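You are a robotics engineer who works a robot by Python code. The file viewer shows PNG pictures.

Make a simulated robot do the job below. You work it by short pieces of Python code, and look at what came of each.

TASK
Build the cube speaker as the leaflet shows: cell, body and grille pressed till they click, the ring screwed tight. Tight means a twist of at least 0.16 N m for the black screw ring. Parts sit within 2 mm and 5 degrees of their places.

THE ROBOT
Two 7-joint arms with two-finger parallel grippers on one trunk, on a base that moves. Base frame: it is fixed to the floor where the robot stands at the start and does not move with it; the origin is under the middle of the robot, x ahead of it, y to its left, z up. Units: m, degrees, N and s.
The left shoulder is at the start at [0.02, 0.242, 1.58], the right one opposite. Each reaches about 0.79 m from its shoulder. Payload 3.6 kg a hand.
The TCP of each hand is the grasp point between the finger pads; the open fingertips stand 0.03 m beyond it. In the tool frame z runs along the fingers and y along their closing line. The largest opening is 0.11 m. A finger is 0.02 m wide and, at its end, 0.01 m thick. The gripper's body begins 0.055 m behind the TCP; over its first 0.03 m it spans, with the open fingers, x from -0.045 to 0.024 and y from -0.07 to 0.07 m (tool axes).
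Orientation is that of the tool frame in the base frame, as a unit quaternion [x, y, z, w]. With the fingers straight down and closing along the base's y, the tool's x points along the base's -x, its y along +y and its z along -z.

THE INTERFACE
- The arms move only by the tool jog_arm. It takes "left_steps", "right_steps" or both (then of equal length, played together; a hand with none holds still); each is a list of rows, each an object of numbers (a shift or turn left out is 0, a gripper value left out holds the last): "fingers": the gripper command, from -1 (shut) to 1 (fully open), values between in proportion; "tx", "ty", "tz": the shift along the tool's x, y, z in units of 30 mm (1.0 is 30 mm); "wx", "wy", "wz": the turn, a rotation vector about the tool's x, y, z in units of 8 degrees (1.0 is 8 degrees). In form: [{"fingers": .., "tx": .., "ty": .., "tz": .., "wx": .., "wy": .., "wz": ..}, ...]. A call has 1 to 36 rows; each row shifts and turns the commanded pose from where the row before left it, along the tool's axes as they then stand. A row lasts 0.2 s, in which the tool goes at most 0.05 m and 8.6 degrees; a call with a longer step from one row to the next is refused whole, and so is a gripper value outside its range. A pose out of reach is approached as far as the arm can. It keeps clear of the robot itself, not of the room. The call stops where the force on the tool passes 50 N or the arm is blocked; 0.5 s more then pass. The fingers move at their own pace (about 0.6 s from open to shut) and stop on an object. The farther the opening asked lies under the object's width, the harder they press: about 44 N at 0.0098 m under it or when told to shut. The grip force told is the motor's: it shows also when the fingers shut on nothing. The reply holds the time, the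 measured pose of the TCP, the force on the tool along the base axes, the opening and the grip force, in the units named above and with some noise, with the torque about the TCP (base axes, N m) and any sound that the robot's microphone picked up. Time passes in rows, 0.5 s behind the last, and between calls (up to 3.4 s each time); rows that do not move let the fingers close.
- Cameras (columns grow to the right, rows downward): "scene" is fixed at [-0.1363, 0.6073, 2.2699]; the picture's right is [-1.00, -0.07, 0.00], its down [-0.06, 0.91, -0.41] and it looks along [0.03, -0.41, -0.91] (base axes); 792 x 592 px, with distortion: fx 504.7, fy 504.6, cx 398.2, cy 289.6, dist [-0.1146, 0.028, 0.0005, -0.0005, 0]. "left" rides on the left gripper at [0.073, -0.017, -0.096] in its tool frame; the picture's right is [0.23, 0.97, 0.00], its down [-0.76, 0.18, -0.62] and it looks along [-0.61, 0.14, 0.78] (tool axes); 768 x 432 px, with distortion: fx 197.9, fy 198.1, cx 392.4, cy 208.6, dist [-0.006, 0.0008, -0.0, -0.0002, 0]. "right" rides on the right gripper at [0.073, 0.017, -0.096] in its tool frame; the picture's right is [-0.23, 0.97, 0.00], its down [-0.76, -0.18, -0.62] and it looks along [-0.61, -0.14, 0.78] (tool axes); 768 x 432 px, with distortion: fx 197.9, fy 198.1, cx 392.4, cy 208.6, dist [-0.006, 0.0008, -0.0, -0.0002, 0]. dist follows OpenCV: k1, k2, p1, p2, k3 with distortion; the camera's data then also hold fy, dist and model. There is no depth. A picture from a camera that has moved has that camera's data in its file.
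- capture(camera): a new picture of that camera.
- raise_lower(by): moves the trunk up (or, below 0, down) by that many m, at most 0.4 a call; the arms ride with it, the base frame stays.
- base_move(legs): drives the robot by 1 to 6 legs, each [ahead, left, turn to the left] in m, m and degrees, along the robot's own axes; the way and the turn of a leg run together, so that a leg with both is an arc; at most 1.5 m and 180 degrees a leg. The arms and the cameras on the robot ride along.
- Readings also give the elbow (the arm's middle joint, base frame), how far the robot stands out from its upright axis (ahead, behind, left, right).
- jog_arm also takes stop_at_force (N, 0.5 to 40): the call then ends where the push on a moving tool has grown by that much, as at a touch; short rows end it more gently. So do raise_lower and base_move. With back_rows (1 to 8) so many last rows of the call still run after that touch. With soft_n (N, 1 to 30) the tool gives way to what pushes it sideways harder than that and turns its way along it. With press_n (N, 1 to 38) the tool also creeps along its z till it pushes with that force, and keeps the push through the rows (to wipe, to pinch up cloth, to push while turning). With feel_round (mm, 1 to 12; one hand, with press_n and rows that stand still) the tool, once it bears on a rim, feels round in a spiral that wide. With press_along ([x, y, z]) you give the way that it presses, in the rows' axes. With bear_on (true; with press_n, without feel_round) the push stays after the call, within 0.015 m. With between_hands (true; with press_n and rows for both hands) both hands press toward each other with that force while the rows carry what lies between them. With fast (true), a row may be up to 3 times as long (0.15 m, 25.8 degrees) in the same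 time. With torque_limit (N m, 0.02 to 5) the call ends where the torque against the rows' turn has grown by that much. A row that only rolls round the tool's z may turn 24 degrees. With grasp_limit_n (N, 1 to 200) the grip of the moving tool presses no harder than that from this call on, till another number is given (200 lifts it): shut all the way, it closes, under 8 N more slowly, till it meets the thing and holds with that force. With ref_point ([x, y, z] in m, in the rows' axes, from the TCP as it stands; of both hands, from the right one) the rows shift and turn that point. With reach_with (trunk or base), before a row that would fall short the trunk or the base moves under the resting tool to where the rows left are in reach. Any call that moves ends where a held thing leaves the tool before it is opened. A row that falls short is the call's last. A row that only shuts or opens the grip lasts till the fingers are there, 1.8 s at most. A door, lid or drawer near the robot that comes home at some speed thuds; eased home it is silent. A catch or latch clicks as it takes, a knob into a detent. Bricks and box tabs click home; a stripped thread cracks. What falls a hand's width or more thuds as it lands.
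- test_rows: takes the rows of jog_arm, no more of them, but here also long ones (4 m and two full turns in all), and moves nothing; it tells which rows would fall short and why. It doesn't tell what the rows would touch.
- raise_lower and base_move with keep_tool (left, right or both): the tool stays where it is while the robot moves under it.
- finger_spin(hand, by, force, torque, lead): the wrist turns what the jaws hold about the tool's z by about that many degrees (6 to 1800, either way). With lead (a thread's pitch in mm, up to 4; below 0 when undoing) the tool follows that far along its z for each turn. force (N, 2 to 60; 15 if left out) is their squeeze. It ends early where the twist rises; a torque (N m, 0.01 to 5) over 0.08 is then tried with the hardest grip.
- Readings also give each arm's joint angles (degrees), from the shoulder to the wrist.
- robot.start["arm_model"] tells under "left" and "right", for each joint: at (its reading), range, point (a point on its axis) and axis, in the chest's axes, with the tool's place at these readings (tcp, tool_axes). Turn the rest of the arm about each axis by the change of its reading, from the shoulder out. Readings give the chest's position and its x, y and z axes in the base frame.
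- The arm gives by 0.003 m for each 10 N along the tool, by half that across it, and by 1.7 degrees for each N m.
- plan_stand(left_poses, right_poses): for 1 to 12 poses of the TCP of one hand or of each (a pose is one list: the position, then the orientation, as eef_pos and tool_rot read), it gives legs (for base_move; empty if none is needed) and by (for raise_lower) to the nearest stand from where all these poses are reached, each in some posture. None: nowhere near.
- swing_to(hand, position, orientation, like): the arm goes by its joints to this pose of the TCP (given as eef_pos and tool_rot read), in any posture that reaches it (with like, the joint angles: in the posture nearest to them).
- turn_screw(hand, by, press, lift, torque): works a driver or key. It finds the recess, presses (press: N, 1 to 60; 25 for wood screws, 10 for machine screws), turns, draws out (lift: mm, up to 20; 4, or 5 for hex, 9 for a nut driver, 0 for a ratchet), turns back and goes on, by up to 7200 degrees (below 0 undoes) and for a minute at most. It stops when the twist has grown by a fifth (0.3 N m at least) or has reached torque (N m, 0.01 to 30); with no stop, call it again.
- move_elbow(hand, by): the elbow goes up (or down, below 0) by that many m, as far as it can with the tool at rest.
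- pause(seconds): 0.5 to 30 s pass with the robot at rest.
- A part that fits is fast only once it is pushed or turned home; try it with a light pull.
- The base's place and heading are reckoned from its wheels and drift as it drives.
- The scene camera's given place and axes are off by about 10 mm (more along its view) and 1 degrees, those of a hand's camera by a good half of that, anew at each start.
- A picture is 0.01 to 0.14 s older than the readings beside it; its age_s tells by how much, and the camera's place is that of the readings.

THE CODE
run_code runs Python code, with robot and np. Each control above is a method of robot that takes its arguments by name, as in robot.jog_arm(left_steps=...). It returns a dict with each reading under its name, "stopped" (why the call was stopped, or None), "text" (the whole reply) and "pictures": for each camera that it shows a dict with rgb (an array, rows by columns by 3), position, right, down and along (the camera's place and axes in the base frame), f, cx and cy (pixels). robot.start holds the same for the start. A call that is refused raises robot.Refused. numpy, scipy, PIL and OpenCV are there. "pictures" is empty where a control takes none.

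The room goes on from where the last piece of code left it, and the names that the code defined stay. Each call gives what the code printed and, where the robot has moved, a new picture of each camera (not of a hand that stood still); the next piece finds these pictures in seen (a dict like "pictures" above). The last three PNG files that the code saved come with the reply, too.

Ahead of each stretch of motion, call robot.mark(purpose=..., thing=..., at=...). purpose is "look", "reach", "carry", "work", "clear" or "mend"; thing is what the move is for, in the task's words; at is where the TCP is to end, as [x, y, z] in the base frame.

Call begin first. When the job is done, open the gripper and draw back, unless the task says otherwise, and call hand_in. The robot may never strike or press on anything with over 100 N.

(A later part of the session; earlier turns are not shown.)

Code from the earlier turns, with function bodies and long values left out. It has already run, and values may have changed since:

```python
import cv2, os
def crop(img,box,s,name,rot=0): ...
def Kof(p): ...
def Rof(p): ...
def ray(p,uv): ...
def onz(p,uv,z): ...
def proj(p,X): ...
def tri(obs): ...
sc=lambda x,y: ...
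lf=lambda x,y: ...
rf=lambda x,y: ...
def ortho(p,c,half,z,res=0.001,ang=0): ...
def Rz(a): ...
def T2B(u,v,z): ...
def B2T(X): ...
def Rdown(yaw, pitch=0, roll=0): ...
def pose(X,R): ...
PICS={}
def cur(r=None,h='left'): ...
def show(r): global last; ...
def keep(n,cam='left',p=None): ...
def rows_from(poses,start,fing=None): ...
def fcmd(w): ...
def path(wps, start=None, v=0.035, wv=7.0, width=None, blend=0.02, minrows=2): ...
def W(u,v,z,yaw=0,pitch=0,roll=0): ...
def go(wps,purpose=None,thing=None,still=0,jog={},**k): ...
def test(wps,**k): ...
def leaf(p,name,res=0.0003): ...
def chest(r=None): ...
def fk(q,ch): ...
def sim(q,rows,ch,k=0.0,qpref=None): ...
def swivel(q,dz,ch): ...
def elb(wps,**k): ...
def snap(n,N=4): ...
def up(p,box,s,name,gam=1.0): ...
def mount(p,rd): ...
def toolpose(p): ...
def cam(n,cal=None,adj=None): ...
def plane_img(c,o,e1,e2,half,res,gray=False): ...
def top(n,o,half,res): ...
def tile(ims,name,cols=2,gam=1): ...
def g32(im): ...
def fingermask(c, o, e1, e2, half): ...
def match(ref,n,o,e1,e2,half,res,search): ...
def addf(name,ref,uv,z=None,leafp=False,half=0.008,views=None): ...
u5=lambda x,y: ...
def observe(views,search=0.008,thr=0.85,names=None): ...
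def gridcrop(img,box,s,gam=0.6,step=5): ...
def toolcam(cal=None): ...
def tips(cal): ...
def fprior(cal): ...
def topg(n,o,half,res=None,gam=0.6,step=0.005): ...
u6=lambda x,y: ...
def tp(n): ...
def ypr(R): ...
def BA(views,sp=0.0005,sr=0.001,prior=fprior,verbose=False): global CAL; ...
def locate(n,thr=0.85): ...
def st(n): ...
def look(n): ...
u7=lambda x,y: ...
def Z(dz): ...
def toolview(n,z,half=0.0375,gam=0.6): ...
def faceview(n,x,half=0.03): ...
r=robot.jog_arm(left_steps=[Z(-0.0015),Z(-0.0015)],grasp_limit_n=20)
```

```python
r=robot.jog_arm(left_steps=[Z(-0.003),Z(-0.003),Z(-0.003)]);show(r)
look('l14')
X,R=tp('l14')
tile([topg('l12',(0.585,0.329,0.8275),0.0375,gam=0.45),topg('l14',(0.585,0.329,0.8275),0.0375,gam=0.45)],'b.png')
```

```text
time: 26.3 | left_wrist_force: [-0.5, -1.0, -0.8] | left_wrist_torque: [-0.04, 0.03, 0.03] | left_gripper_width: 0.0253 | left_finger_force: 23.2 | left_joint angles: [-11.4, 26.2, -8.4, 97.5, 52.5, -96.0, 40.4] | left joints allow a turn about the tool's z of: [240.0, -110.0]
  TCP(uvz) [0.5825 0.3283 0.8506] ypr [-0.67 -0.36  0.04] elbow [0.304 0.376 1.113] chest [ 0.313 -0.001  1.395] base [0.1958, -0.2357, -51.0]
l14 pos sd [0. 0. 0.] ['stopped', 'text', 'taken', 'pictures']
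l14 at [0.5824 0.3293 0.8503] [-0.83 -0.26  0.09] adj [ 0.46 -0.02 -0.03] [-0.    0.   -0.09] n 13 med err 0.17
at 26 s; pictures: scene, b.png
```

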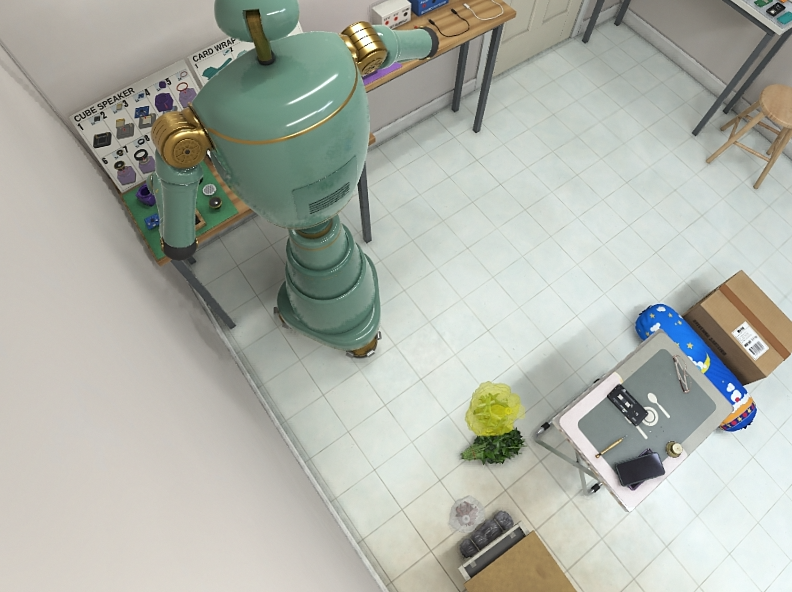

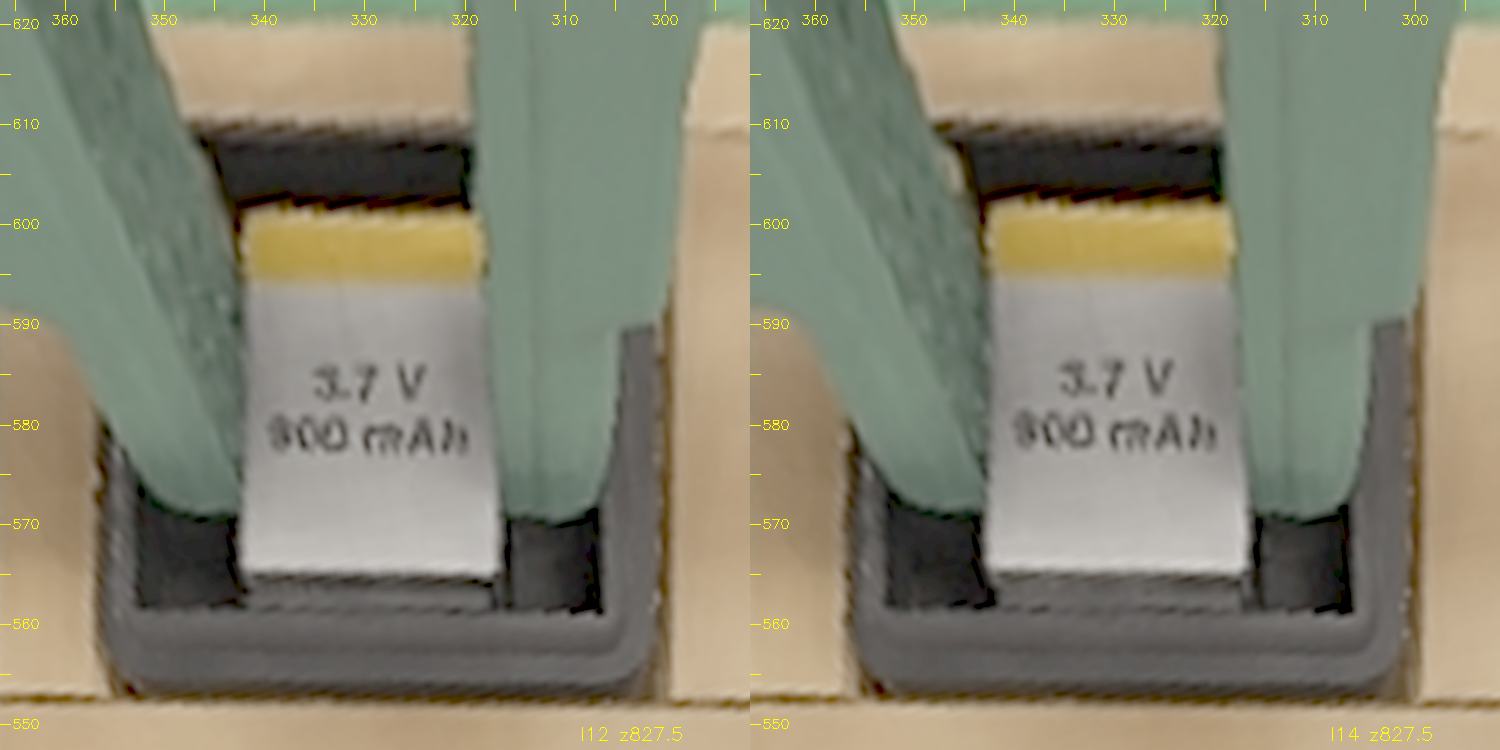

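```python
robot.mark(purpose='mend',thing='cell',at=list(map(float,T2B(0.5826,0.3293,0.861))))
r=robot.jog_arm(left_steps=[{'fingers':fcmd(0.0285)},Z(-0.003),Z(-0.005),Z(-0.003)]);show(r)
look('l15')
tile([topg('l14',(0.585,0.329,0.8275),0.0375,gam=0.45),topg('l15',(0.585,0.329,0.8275),0.0375,gam=0.45)],'b.png')
```

```text
time: 27.6 | left_wrist_force: [-0.2, 0.5, -1.3] | left_wrist_torque: [0.03, 0.02, -0.01] | left_gripper_width: 0.0272 | left_finger_force: 0.0 | left_joint angles: [-11.8, 26.7, -7.7, 99.9, 54.0, -98.7, 42.0] | left joints allow a turn about the tool's z of: [240.0, -110.0]
  TCP(uvz) [0.5824 0.3306 0.8618] ypr [-0.67 -0.36  0.04] elbow [0.303 0.378 1.116] chest [ 0.313 -0.     1.395] base [0.1958, -0.2356, -50.9]
l15 pos sd [0. 0. 0.] ['stopped', 'text', 'taken', 'pictures']
l15 at [0.5824 0.3297 0.8619] [-0.79 -0.2   0.05] adj [ 0.68 -0.54 -0.52] [ 0.04  0.02 -0.1 ] n 13 med err 0.21
at 28 s; pictures: scene, left, b.png
```

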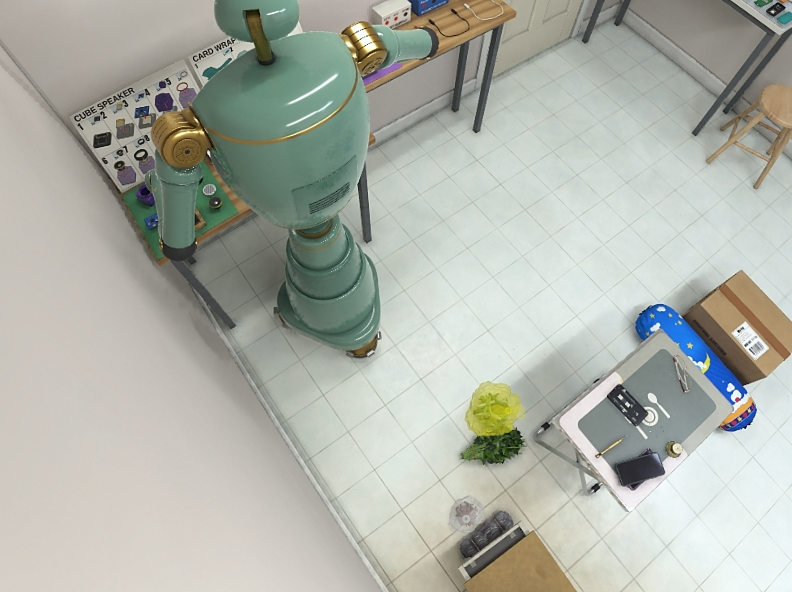

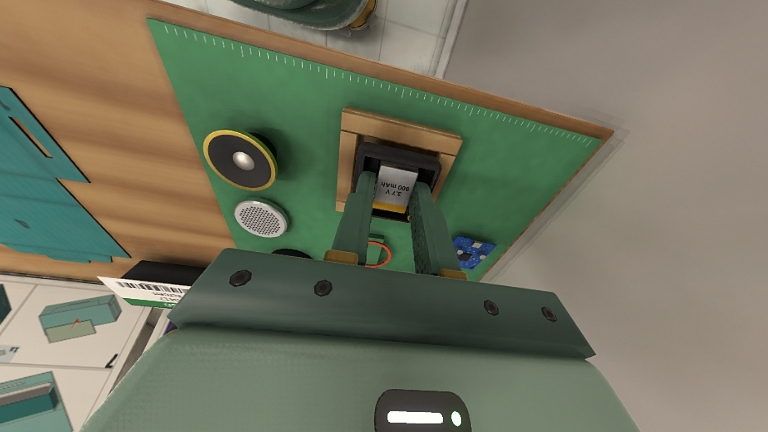

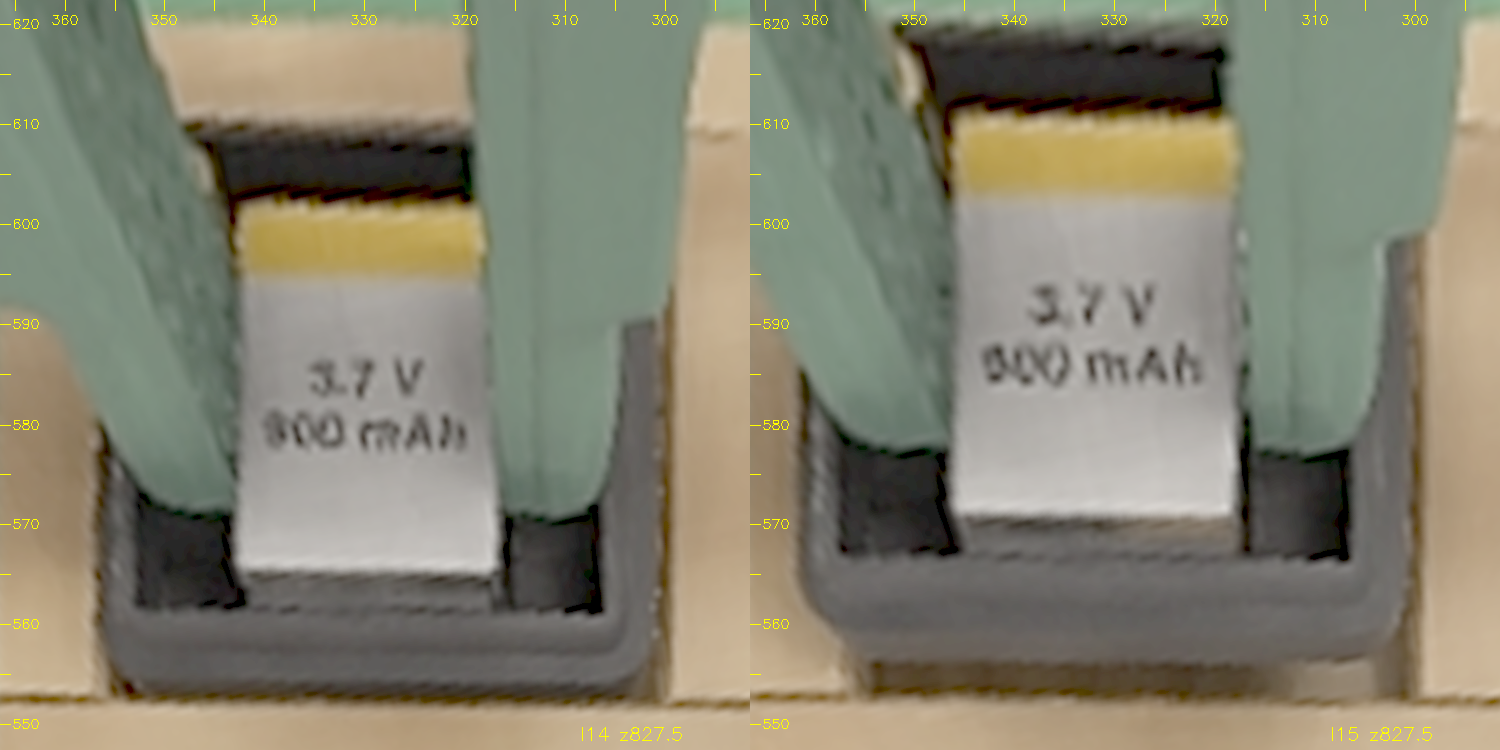

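```python
r=go([W(0.5824,0.3292,0.856,-0.8),W(0.5824,0.3292,0.8485,-0.8)],'mend','base',start=st('l15'),v=0.003,blend=0.001,jog=dict(stop_at_force=3))
look('l16')
tile([topg('l14',(0.585,0.329,0.8275),0.0375,gam=0.45),topg('l16',(0.585,0.329,0.8275),0.0375,gam=0.45)],'b.png')
```

```text
time: 29.5 | left_wrist_force: [-0.7, -0.1, 0.6] | left_wrist_torque: [0.03, 0.08, -0.03] | left_gripper_width: 0.0268 | left_finger_force: 0.1 | left_joint angles: [-11.3, 26.2, -8.5, 97.5, 52.6, -96.2, 40.6] | left joints allow a turn about the tool's z of: [240.0, -110.0] | stopped in row 6 (left hand): the force on the tool changed by as much as was asked; the commanded pose now lies on the row's line, as far along as the tool got
  TCP(uvz) [0.5827 0.3292 0.8509] ypr [-0.67 -0.26 -0.01] elbow [0.305 0.378 1.117] chest [ 0.313 -0.     1.395] base [0.1958, -0.2356, -50.9]
l16 pos sd [0. 0. 0.] ['stopped', 'text', 'taken', 'pictures']
l16 at [0.5823 0.3285 0.8508] [-0.82 -0.12 -0.02] adj [ 0.78 -0.03  0.62] [ 0.05  0.01 -0.1 ] n 13 med err 0.23
at 30 s; pictures: scene, left, b.png
```

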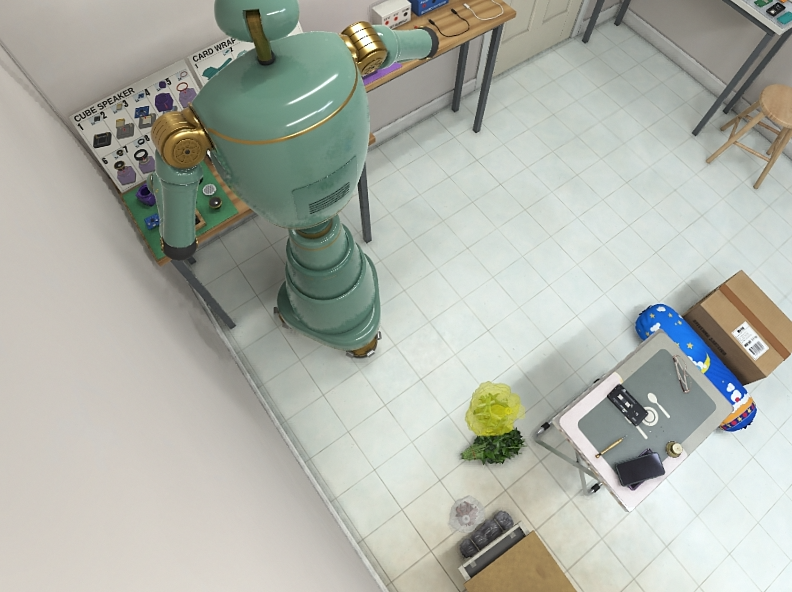

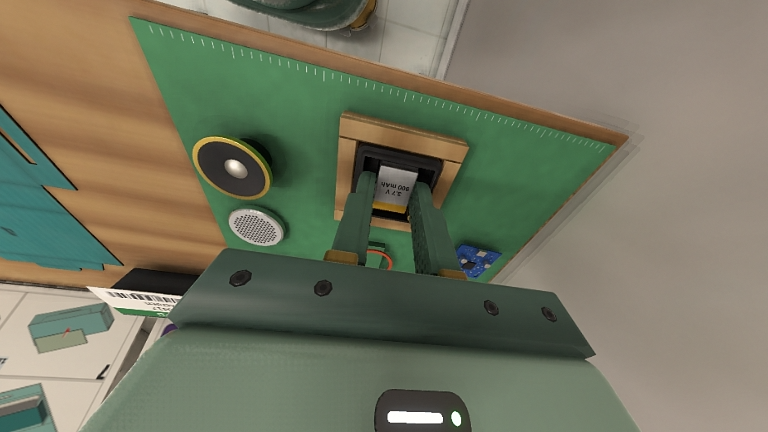

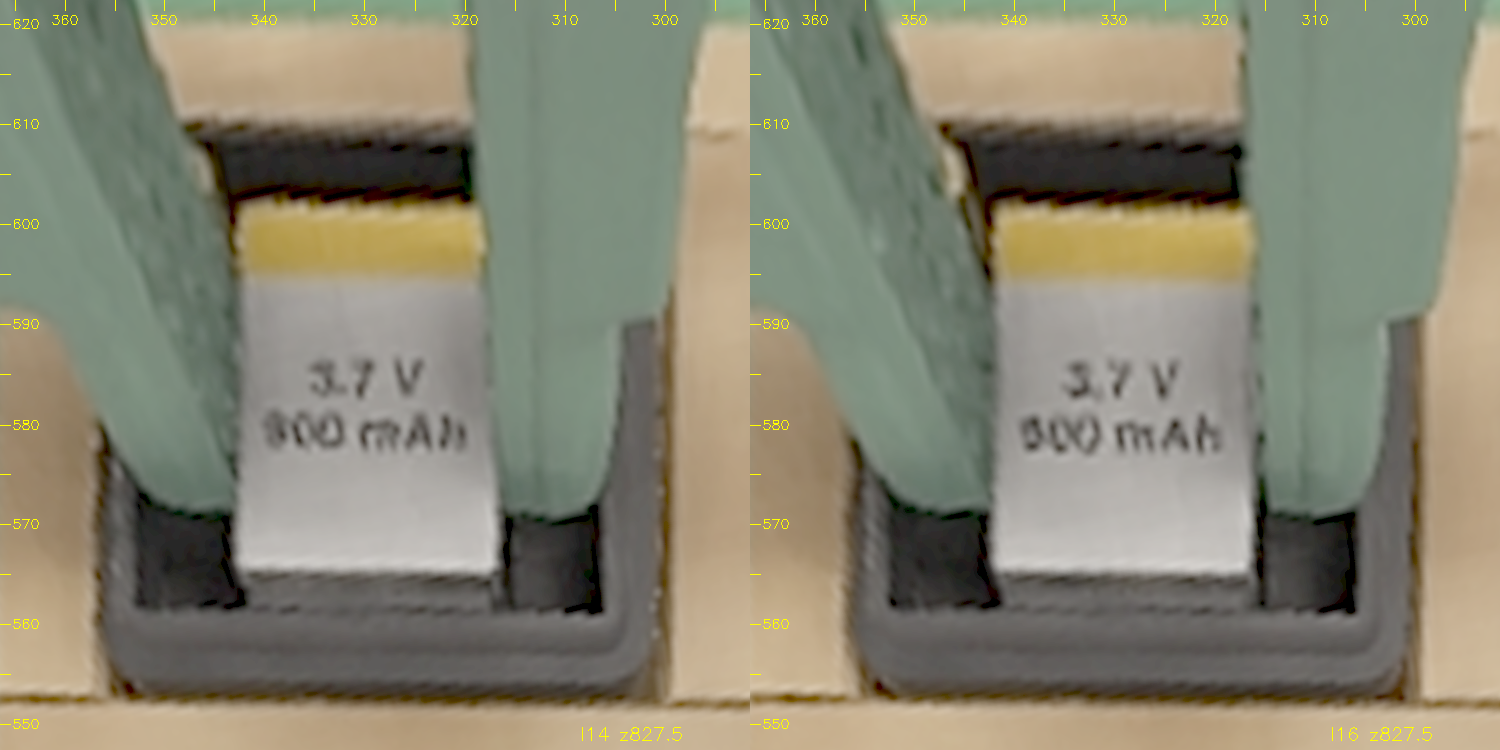

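```python
robot.mark(purpose='mend',thing='cell',at=list(map(float,T2B(0.5824,0.3288,0.857))))
r=robot.jog_arm(left_steps=[{'fingers':fcmd(0.0257)},{'tx':0.0}]);show(r)
if 0.0254<r['left_gripper_width']<0.0265:
    r=robot.jog_arm(left_steps=[Z(-0.0015),Z(-0.002),Z(-0.0025)]);show(r)
look('l17')
tile([topg('l16',(0.585,0.329,0.8275),0.0375,gam=0.45),topg('l17',(0.585,0.329,0.8275),0.0375,gam=0.45)],'b.png')
```

```text
time: 30.9 | left_wrist_force: [0.9, -0.2, -0.3] | left_mean force: [-0.29, -0.02, 0.52] | left_wrist_torque: [-0.04, 0.03, 0.03] | left_gripper_width: 0.0258 | left_finger_force: 2.4 | left_joint angles: [-11.2, 26.2, -8.5, 97.5, 52.7, -96.4, 40.7] | left joints allow a turn about the tool's z of: [240.0, -110.0]
  TCP(uvz) [0.5831 0.329  0.8513] ypr [-0.67 -0.26 -0.01] elbow [0.305 0.378 1.117] chest [ 0.313 -0.     1.395] base [0.1958, -0.2356, -50.9]
time: 32.0 | left_wrist_force: [0.6, 0.0, -0.1] | left_wrist_torque: [-0.01, -0.01, -0.01] | left_gripper_width: 0.0258 | left_finger_force: 2.4 | left_joint angles: [-11.6, 26.5, -8.2, 98.8, 53.4, -97.6, 41.4] | left joints allow a turn about the tool's z of: [240.0, -110.0]
  TCP(uvz) [0.5833 0.3284 0.8562] ypr [-0.67 -0.26 -0.01] elbow [0.305 0.375 1.115] chest [ 0.313 -0.     1.395] base [0.1958, -0.2356, -50.9]
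l17 pos sd [0. 0. 0.] ['stopped', 'text', 'taken', 'pictures']
l17 at [0.5823 0.3286 0.8567] [-0.84 -0.05 -0.05] adj [-0.47  0.81  0.89] [ 0.03 -0.    0.01] n 13 med err 0.22
at 32 s; pictures: scene, left, b.png
```

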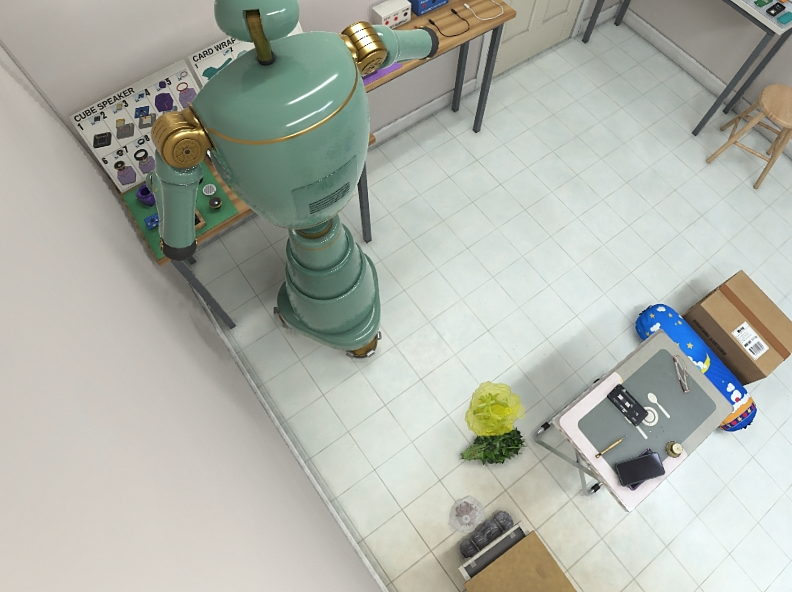

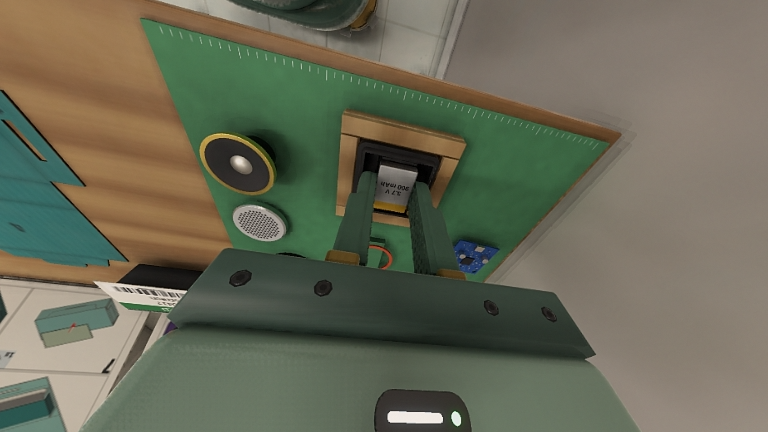

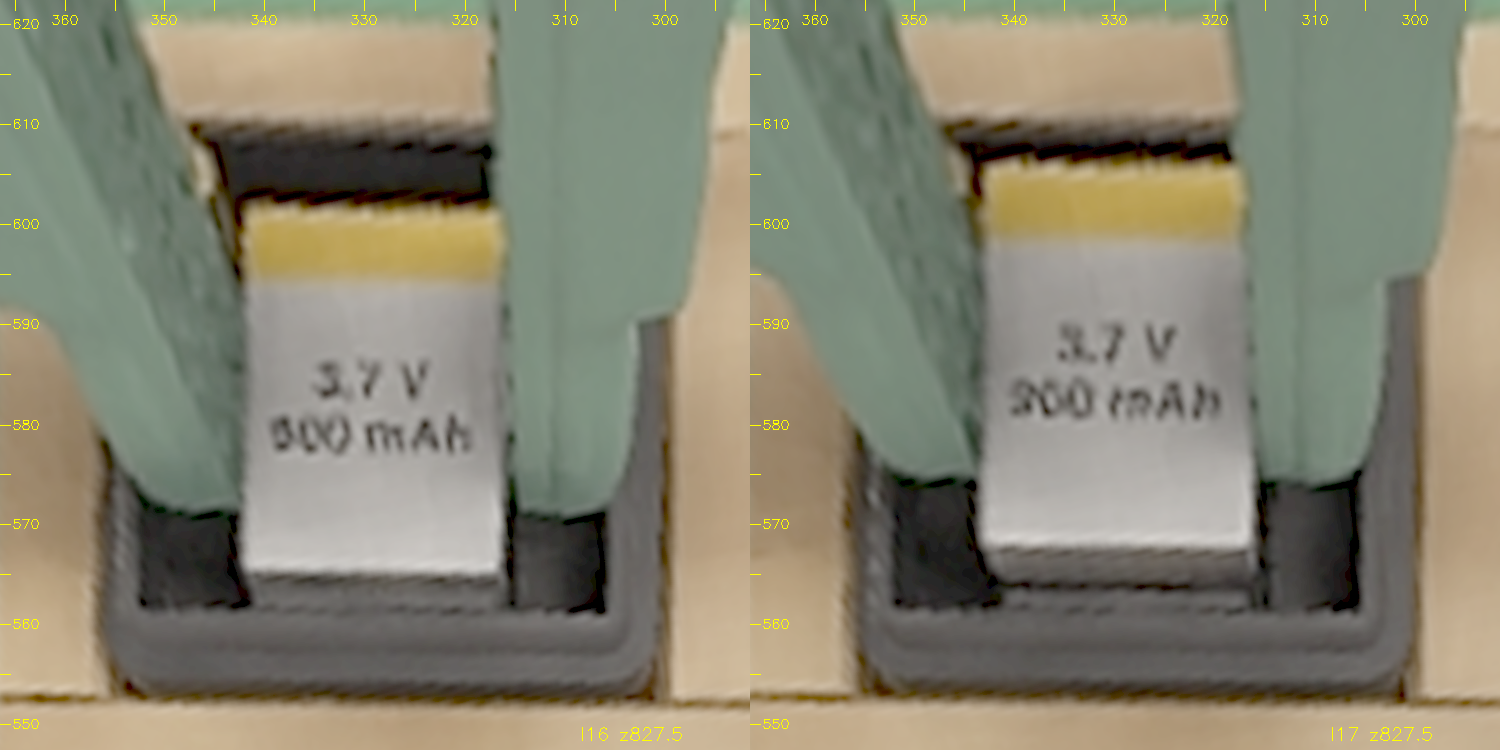

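```python
rows=path([W(0.5824,0.3289,0.8529,-0.8)],start=st('l17'),v=0.003)+[{'tx':0.0},{'fingers':fcmd(0.0295)},Z(-0.004),Z(-0.004)]
robot.mark(purpose='mend',thing='cell',at=list(map(float,T2B(0.5824,0.3289,0.861))))
r=robot.jog_arm(left_steps=rows);show(r)
look('l18')
tile([topg('l16',(0.585,0.329,0.8275),0.0375,gam=0.45),topg('l18',(0.585,0.329,0.8275),0.0375,gam=0.45)],'b.png')
```

```text
time: 33.7 | left_wrist_force: [0.0, -0.1, -0.2] | left_wrist_torque: [0.02, -0.01, -0.01] | left_gripper_width: 0.0277 | left_finger_force: 0.1 | left_joint angles: [-11.7, 26.5, -7.8, 99.5, 53.9, -98.5, 42.3] | left joints allow a turn about the tool's z of: [240.0, -110.0]
  TCP(uvz) [0.5817 0.329  0.8605] ypr [-0.16 -0.26 -0.01] elbow [0.306 0.375 1.118] chest [ 0.313 -0.     1.395] base [0.1958, -0.2356, -50.9]
l18 pos sd [0. 0. 0.] ['stopped', 'text', 'taken', 'pictures']
l18 at [0.5822 0.3288 0.8592] [-0.28 -0.15  0.05] adj [ 0.91 -0.34 -0.84] [ 0.04  0.02 -0.03] n 13 med err 0.15
at 34 s; pictures: scene, left, b.png
```

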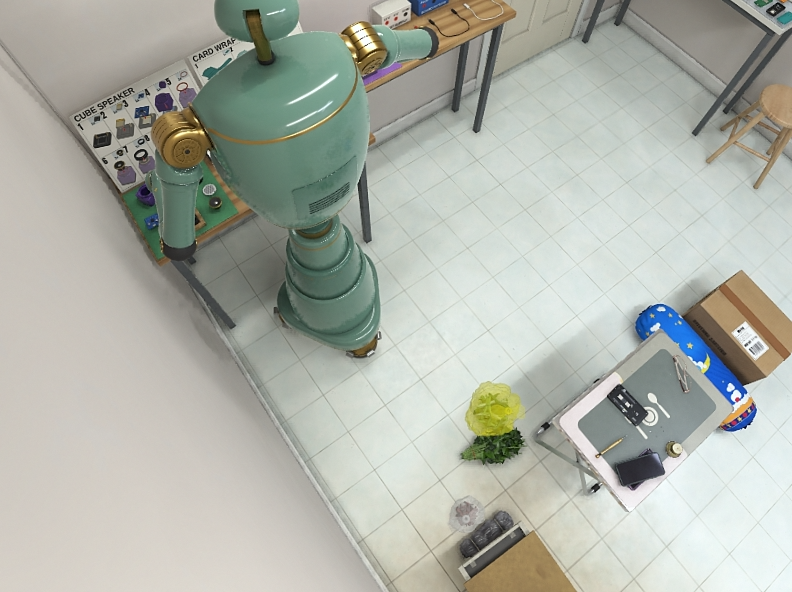

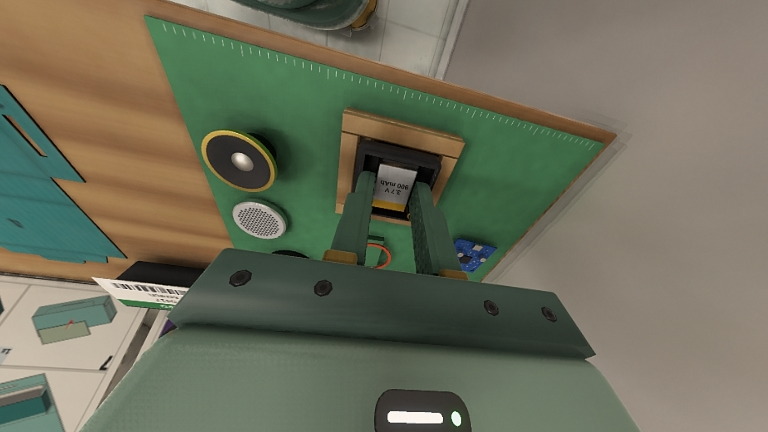

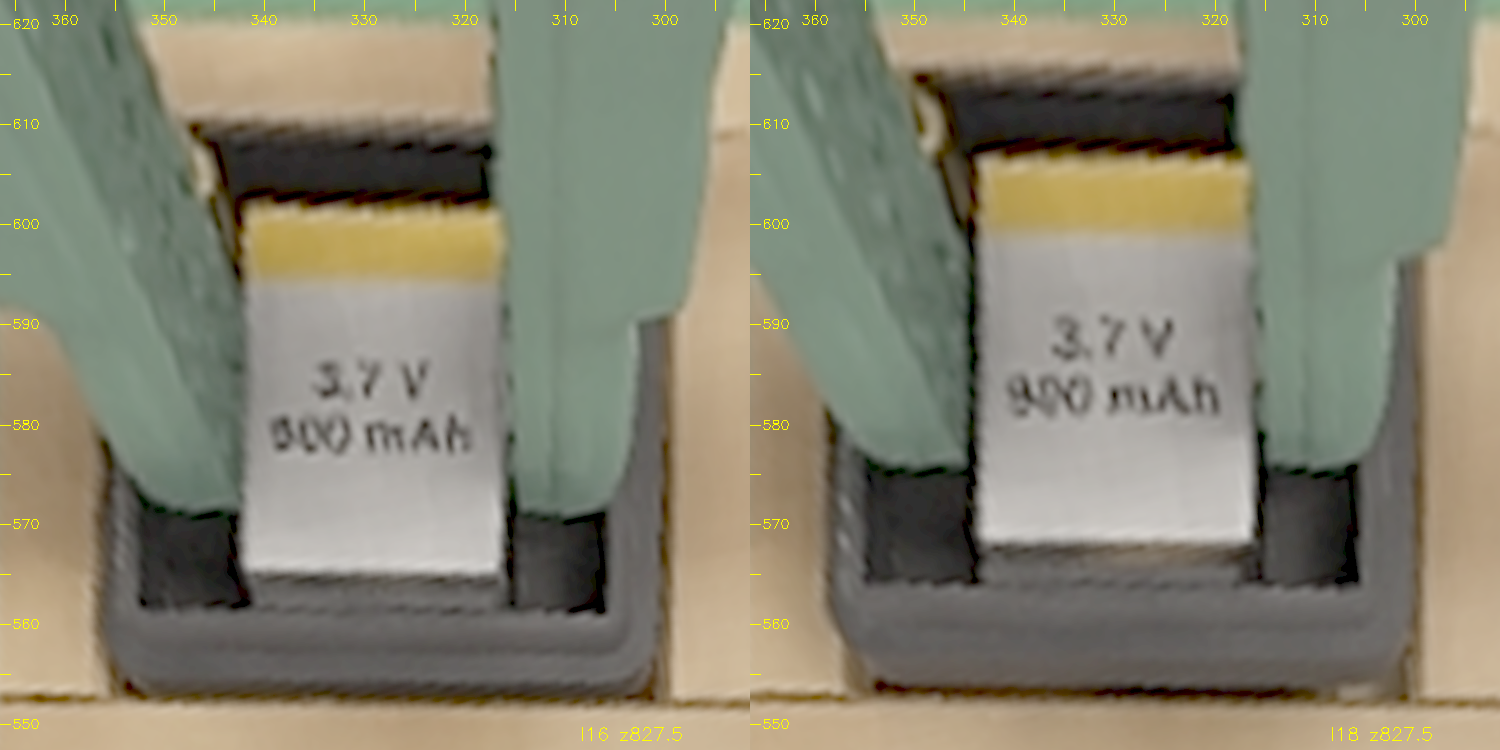

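```python
rows=path([W(0.5823,0.3288,0.8532,-0.5)],start=st('l18'),v=0.003)+[{'tx':0.0},{'fingers':fcmd(0.0264)},{'tx':0.0}]
robot.mark(purpose='mend',thing='base',at=list(map(float,T2B(0.5824,0.3289,0.8532))))
r=robot.jog_arm(left_steps=rows);show(r)
if 0.0261<r['left_gripper_width']<0.027 and r['left_finger_force']<1:
    robot.mark(purpose='mend',thing='cell',at=list(map(float,T2B(0.5824,0.3289,0.860))))
    r=robot.jog_arm(left_steps=[Z(-0.002),Z(-0.0025),Z(-0.0025)]);show(r)
look('l19')
tile([topg('l16',(0.585,0.329,0.8275),0.0375,gam=0.45),topg('l19',(0.585,0.329,0.8275),0.0375,gam=0.45)],'b.png')
```

```text
time: 35.2 | left_wrist_force: [0.2, -0.1, -0.1] | left_mean force: [-0.12, 0.12, -0.1] | left_wrist_torque: [0.01, -0.03, -0.02] | left_gripper_width: 0.0257 | left_finger_force: 4.2 | left_joint angles: [-11.5, 26.5, -8.3, 98.3, 53.3, -97.1, 41.1] | left joints allow a turn about the tool's z of: [240.0, -110.0]
  TCP(uvz) [0.5819 0.3293 0.8554] ypr [-0.82 -0.21  0.1 ] elbow [0.305 0.378 1.115] chest [ 0.313 -0.     1.395] base [0.1958, -0.2356, -50.9]
l19 pos sd [0. 0. 0.] ['stopped', 'text', 'taken', 'pictures']
l19 at [0.5819 0.3291 0.8543] [-0.85 -0.05  0.05] adj [0.34 0.05 0.43] [-0.01  0.01 -0.06] n 13 med err 0.2
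at 35 s; pictures: scene, left, b.png
```

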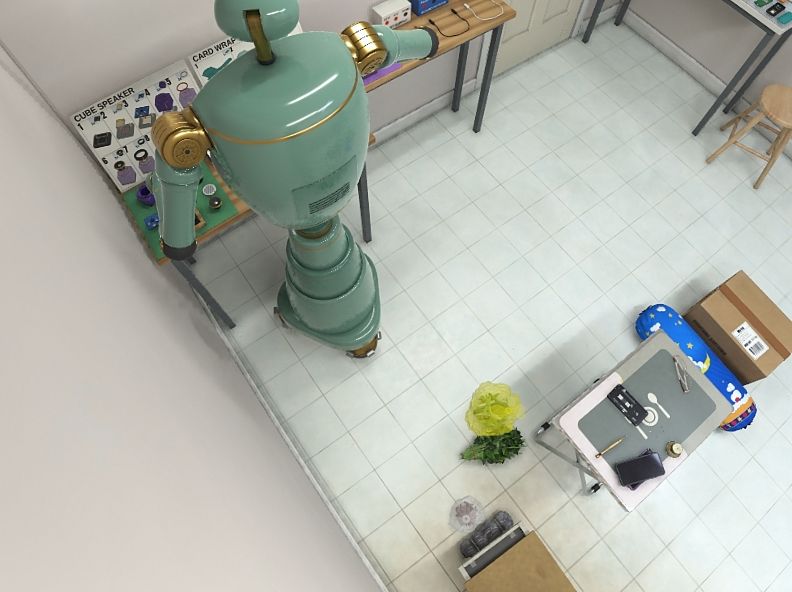

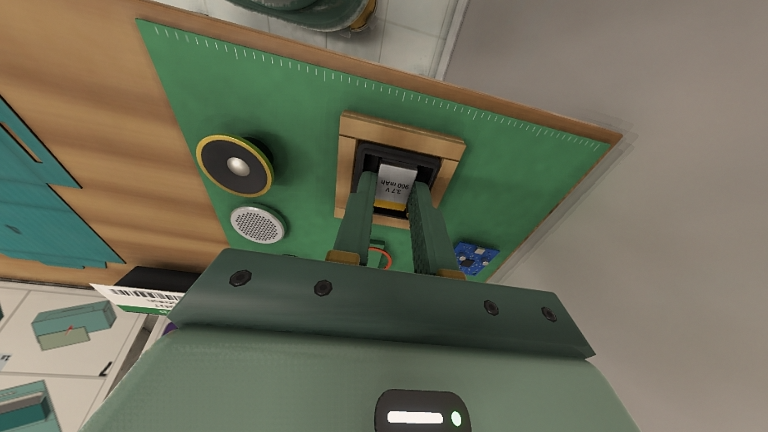

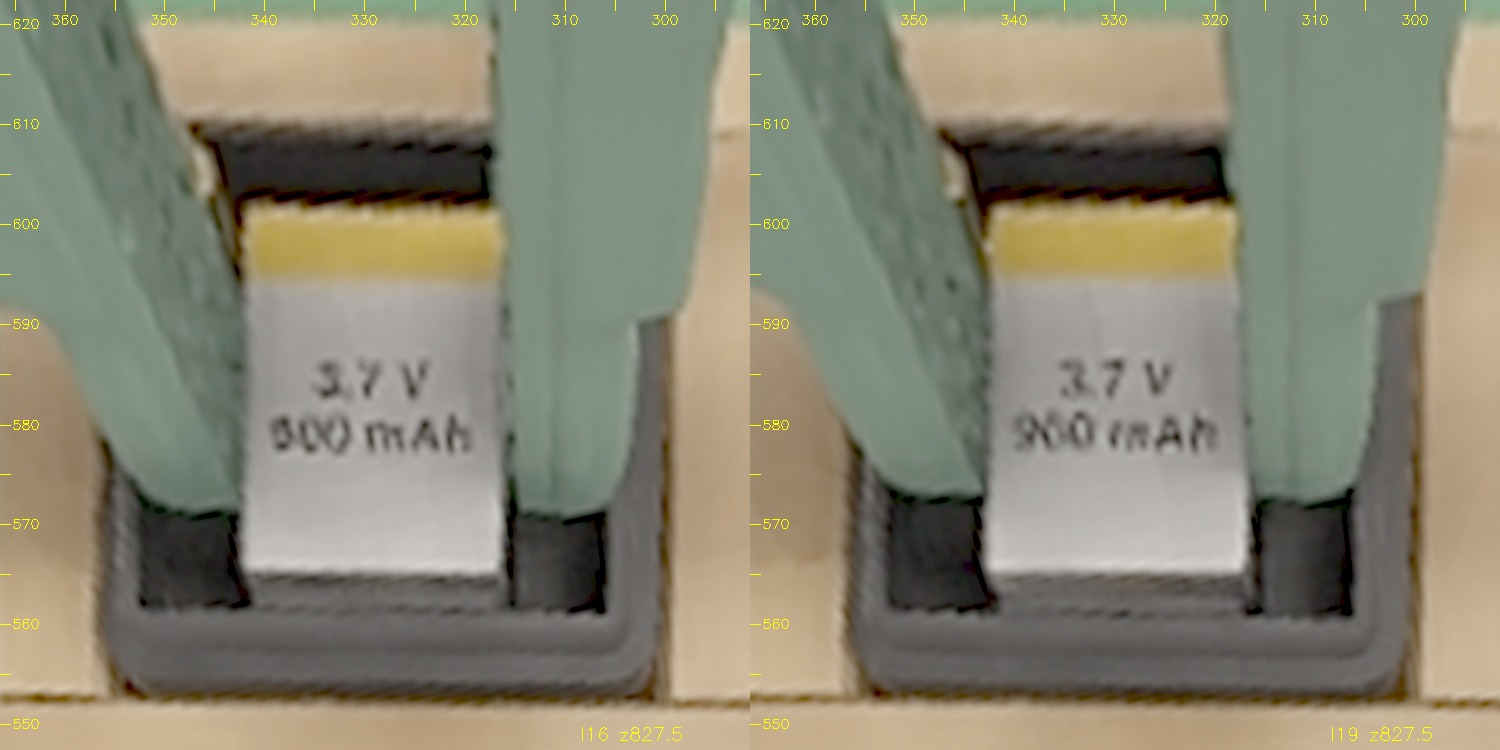

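```python
robot.mark(purpose='mend',thing='cell',at=list(map(float,T2B(0.5824,0.3289,0.860))))
r=robot.jog_arm(left_steps=[Z(-0.0016),{'tx':0.0},{'fingers':fcmd(0.033)}]);show(r)
if r['left_gripper_width']>0.031:
    r=robot.jog_arm(left_steps=[Z(-0.002),Z(-0.003)]);show(r)
look('l20')
tile([topg('l16',(0.585,0.329,0.8275),0.0375,gam=0.45),topg('l20',(0.585,0.329,0.8275),0.0375,gam=0.45)],'b.png')
```

```text
time: 36.1 | left_wrist_force: [0.6, 0.1, 0.7] | left_mean force: [0.17, -0.01, 0.06] | left_wrist_torque: [0.0, 0.02, 0.0] | left_gripper_width: 0.0327 | left_finger_force: 0.0 | left_joint angles: [-11.5, 26.6, -8.2, 98.6, 53.6, -97.8, 41.5] | left joints allow a turn about the tool's z of: [240.0, -110.0]
  TCP(uvz) [0.5816 0.3301 0.8569] ypr [-0.67  0.05  0.1 ] elbow [0.305 0.379 1.118] chest [ 0.313 -0.     1.395] base [0.1958, -0.2356, -50.9]
time: 36.8 | left_wrist_force: [0.6, -0.2, 0.1] | left_wrist_torque: [0.05, 0.02, 0.02] | left_gripper_width: 0.0327 | left_finger_force: 0.2 | left_joint angles: [-11.5, 26.8, -8.0, 99.5, 54.3, -98.9, 42.1] | left joints allow a turn about the tool's z of: [240.0, -110.0]
  TCP(uvz) [0.5838 0.3294 0.8602] ypr [-0.67  0.05  0.1 ] elbow [0.305 0.379 1.118] chest [ 0.313 -0.     1.395] base [0.1958, -0.2356, -50.9]
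l20 pos sd [0. 0. 0.] ['stopped', 'text', 'taken', 'pictures']
l20 at [0.5825 0.3298 0.8604] [-0.82  0.24  0.1 ] adj [ 0.49 -0.79 -0.05] [-0.01 -0.01 -0.01] n 12 med err 0.2
at 37 s; pictures: scene, left, b.png
```

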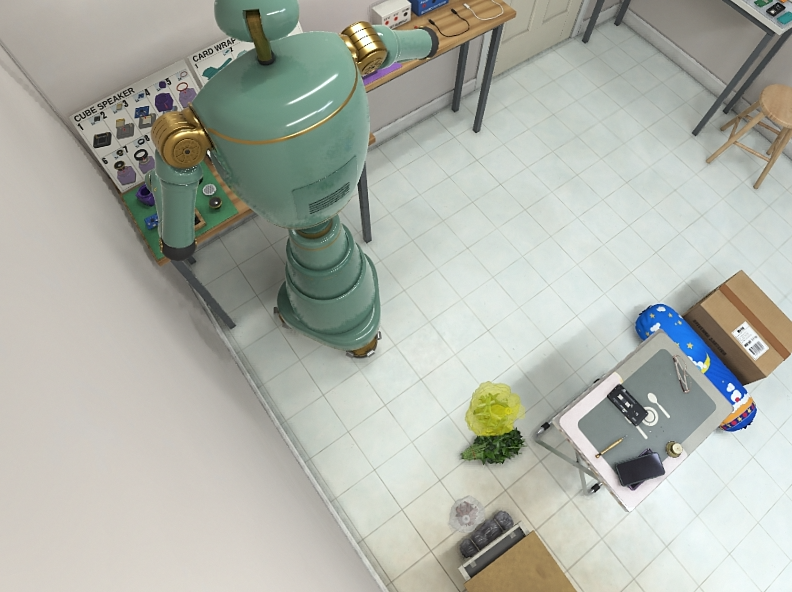

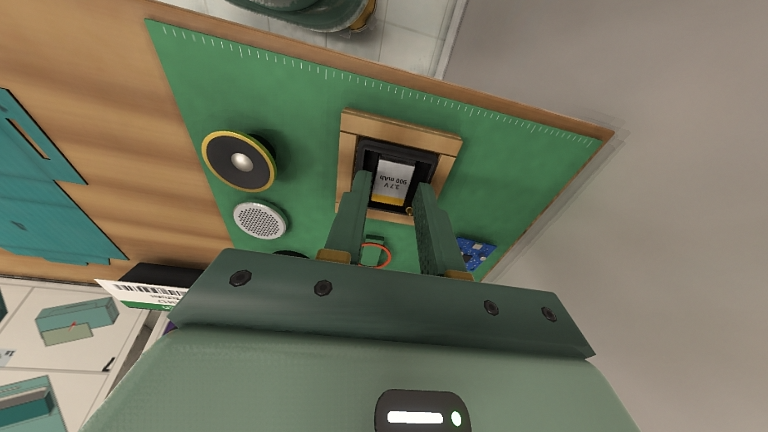

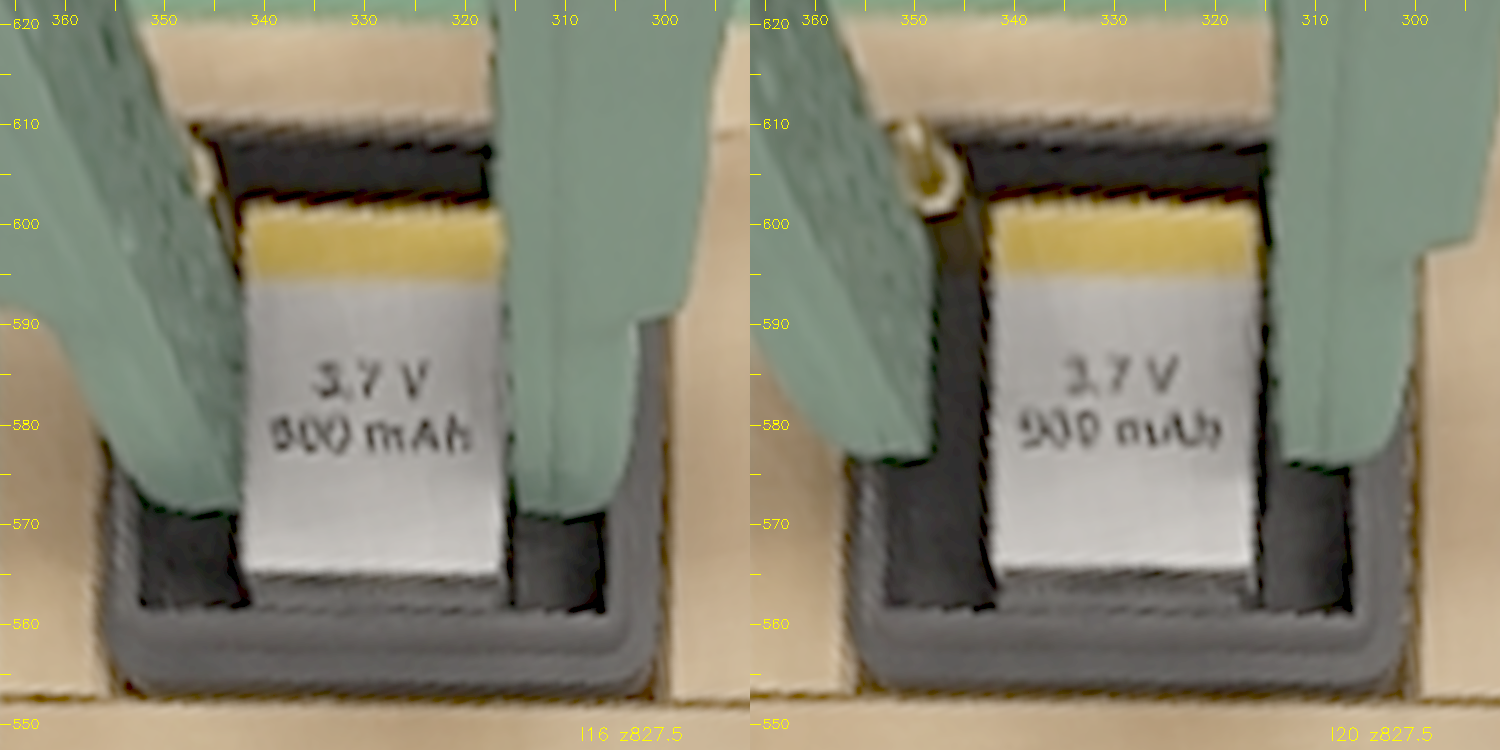

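```python
robot.mark(purpose='work',thing='cell',at=list(map(float,T2B(0.5829,0.329,0.853))))
rows=path([W(0.5829,0.329,0.859,-0.8)],start=st('l20'),width=0.003)+[{'fingers':fcmd(0.003)}]
r=robot.jog_arm(left_steps=rows);show(r)
r=robot.jog_arm(left_steps=[{'tx':0.0}]*10,press_n=18);show(r)
look('l21')
tile([topg('l20',(0.585,0.329,0.8275),0.0375,gam=0.45),topg('l21',(0.585,0.329,0.8275),0.0375,gam=0.45)],'b.png')
```

```text
time: 37.9 | left_wrist_force: [0.3, 0.3, 0.0] | left_wrist_torque: [0.01, 0.01, 0.0] | left_gripper_width: 0.0149 | left_finger_force: 0.2 | left_joint angles: [-11.6, 26.7, -8.0, 99.4, 54.0, -98.2, 41.8] | left joints allow a turn about the tool's z of: [240.0, -110.0]
  TCP(uvz) [0.5842 0.3284 0.8603] ypr [-0.67 -0.2  -0.16] elbow [0.305 0.379 1.118] chest [ 0.313 -0.     1.395] base [0.1958, -0.2356, -50.9]
time: 40.1 | left_wrist_force: [0.1, 2.1, 17.6] | left_mean force: [-0.54, 2.15, 15.53] | left_wrist_torque: [0.11, 0.1, 0.03] | left_gripper_width: 0.0027 | left_finger_force: 2.3 | left_joint angles: [-11.0, 26.4, -8.6, 98.0, 53.2, -97.4, 41.2] | left joints allow a turn about the tool's z of: [240.0, -110.0] | heard: snap
  TCP(uvz) [0.5839 0.3278 0.8552] ypr [-0.93 -0.16  0.2 ] elbow [0.307 0.376 1.117] chest [ 0.313 -0.     1.395] base [0.1958, -0.2356, -50.9]
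l21 pos sd [0. 0. 0.] ['stopped', 'text', 'taken', 'pictures']
l21 at [0.5834 0.328  0.855 ] [-0.96 -0.07  0.21] adj [-0.12 -0.43 -0.75] [-0.01  0.   -0.09] n 13 med err 0.17
at 40 s; pictures: scene, left, b.png
```

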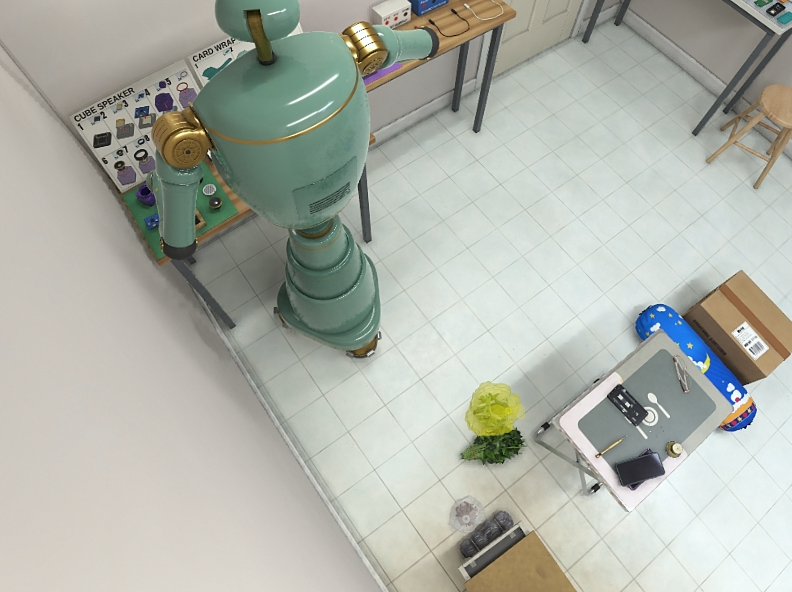

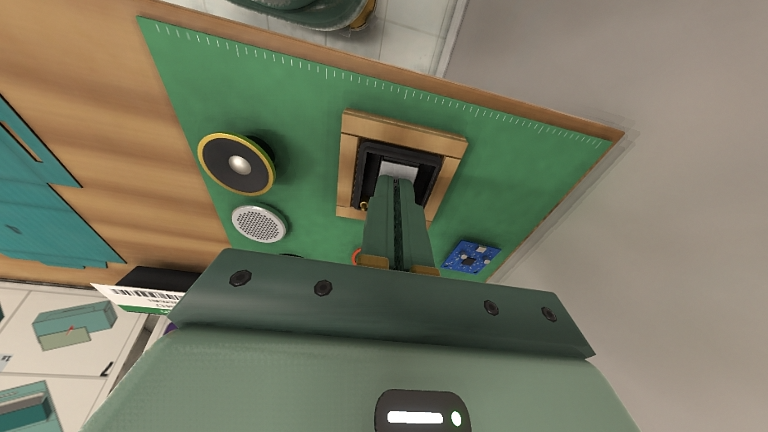

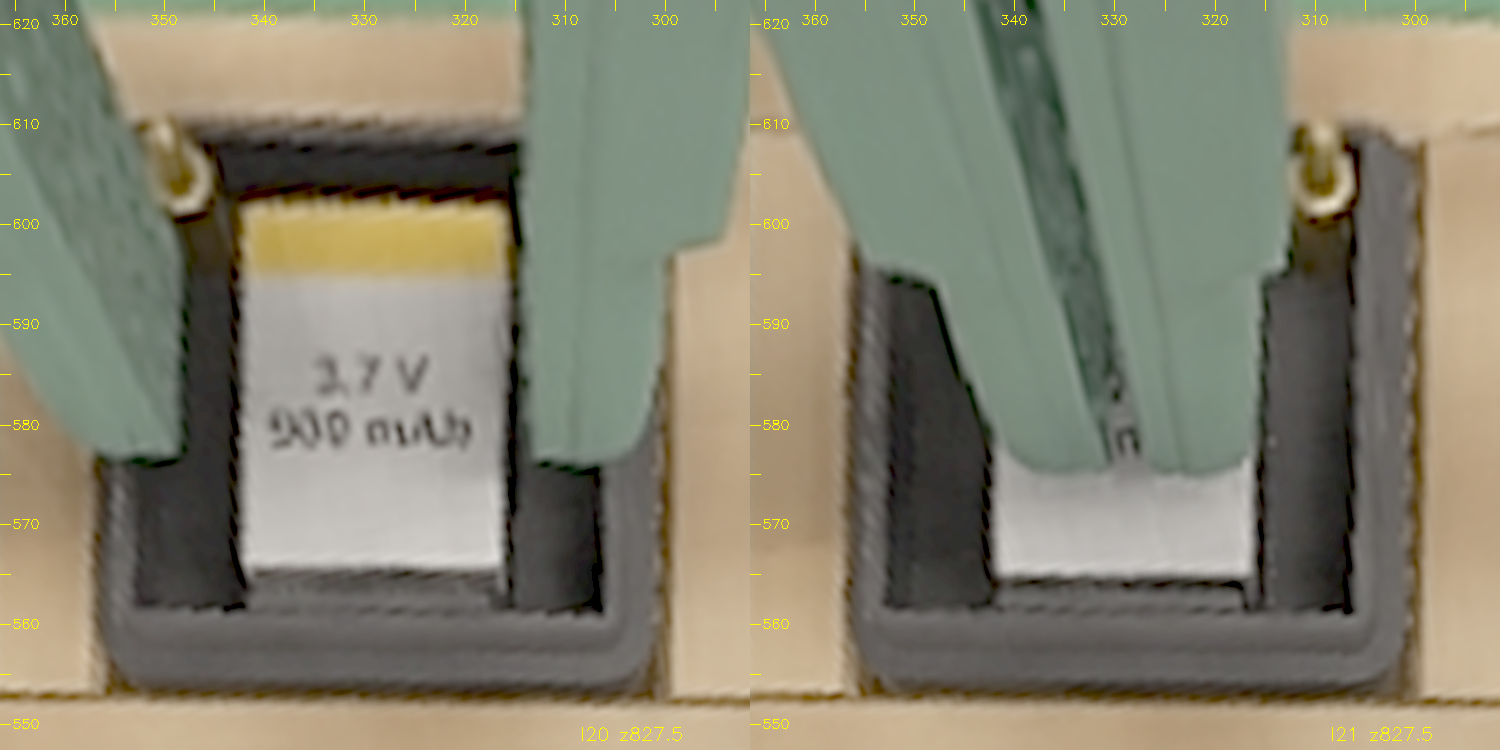

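```python
TIP=0.028
tile([topg(n,(0.668,0.430,0.8135),0.0375,gam=0.6) for n in('l6','l21','l3','l7')],'a.png')
c=toolcam()
for uv in [(168,322),(594,356),(221,249),(555,292),(157,291),(85,430),(640,430)]:
    o,d=ray(c,uv);print(uv,[ (o+d*(x-o[0])/d[0]).round(4).tolist() for x in(0.024,0.012)])
```

```text
(168, 322) [[0.024, -0.0518, -0.0787], [0.012, -0.0598, -0.0749]]
(594, 356) [[0.024, 0.0518, -0.0781], [0.012, 0.068, -0.0741]]
(221, 249) [[0.024, -0.0534, -0.0604], [0.012, -0.0618, -0.0522]]
(555, 292) [[0.024, 0.0532, -0.0593], [0.012, 0.0697, -0.0509]]
(157, 291) [[0.024, -0.0584, -0.073], [0.012, -0.0679, -0.0678]]
(85, 430) [[0.024, -0.0511, -0.0932], [0.012, -0.0589, -0.0927]]
(640, 430) [[0.024, 0.051, -0.0919], [0.012, 0.0671, -0.0911]]
at 40 s; pictures: a.png
```

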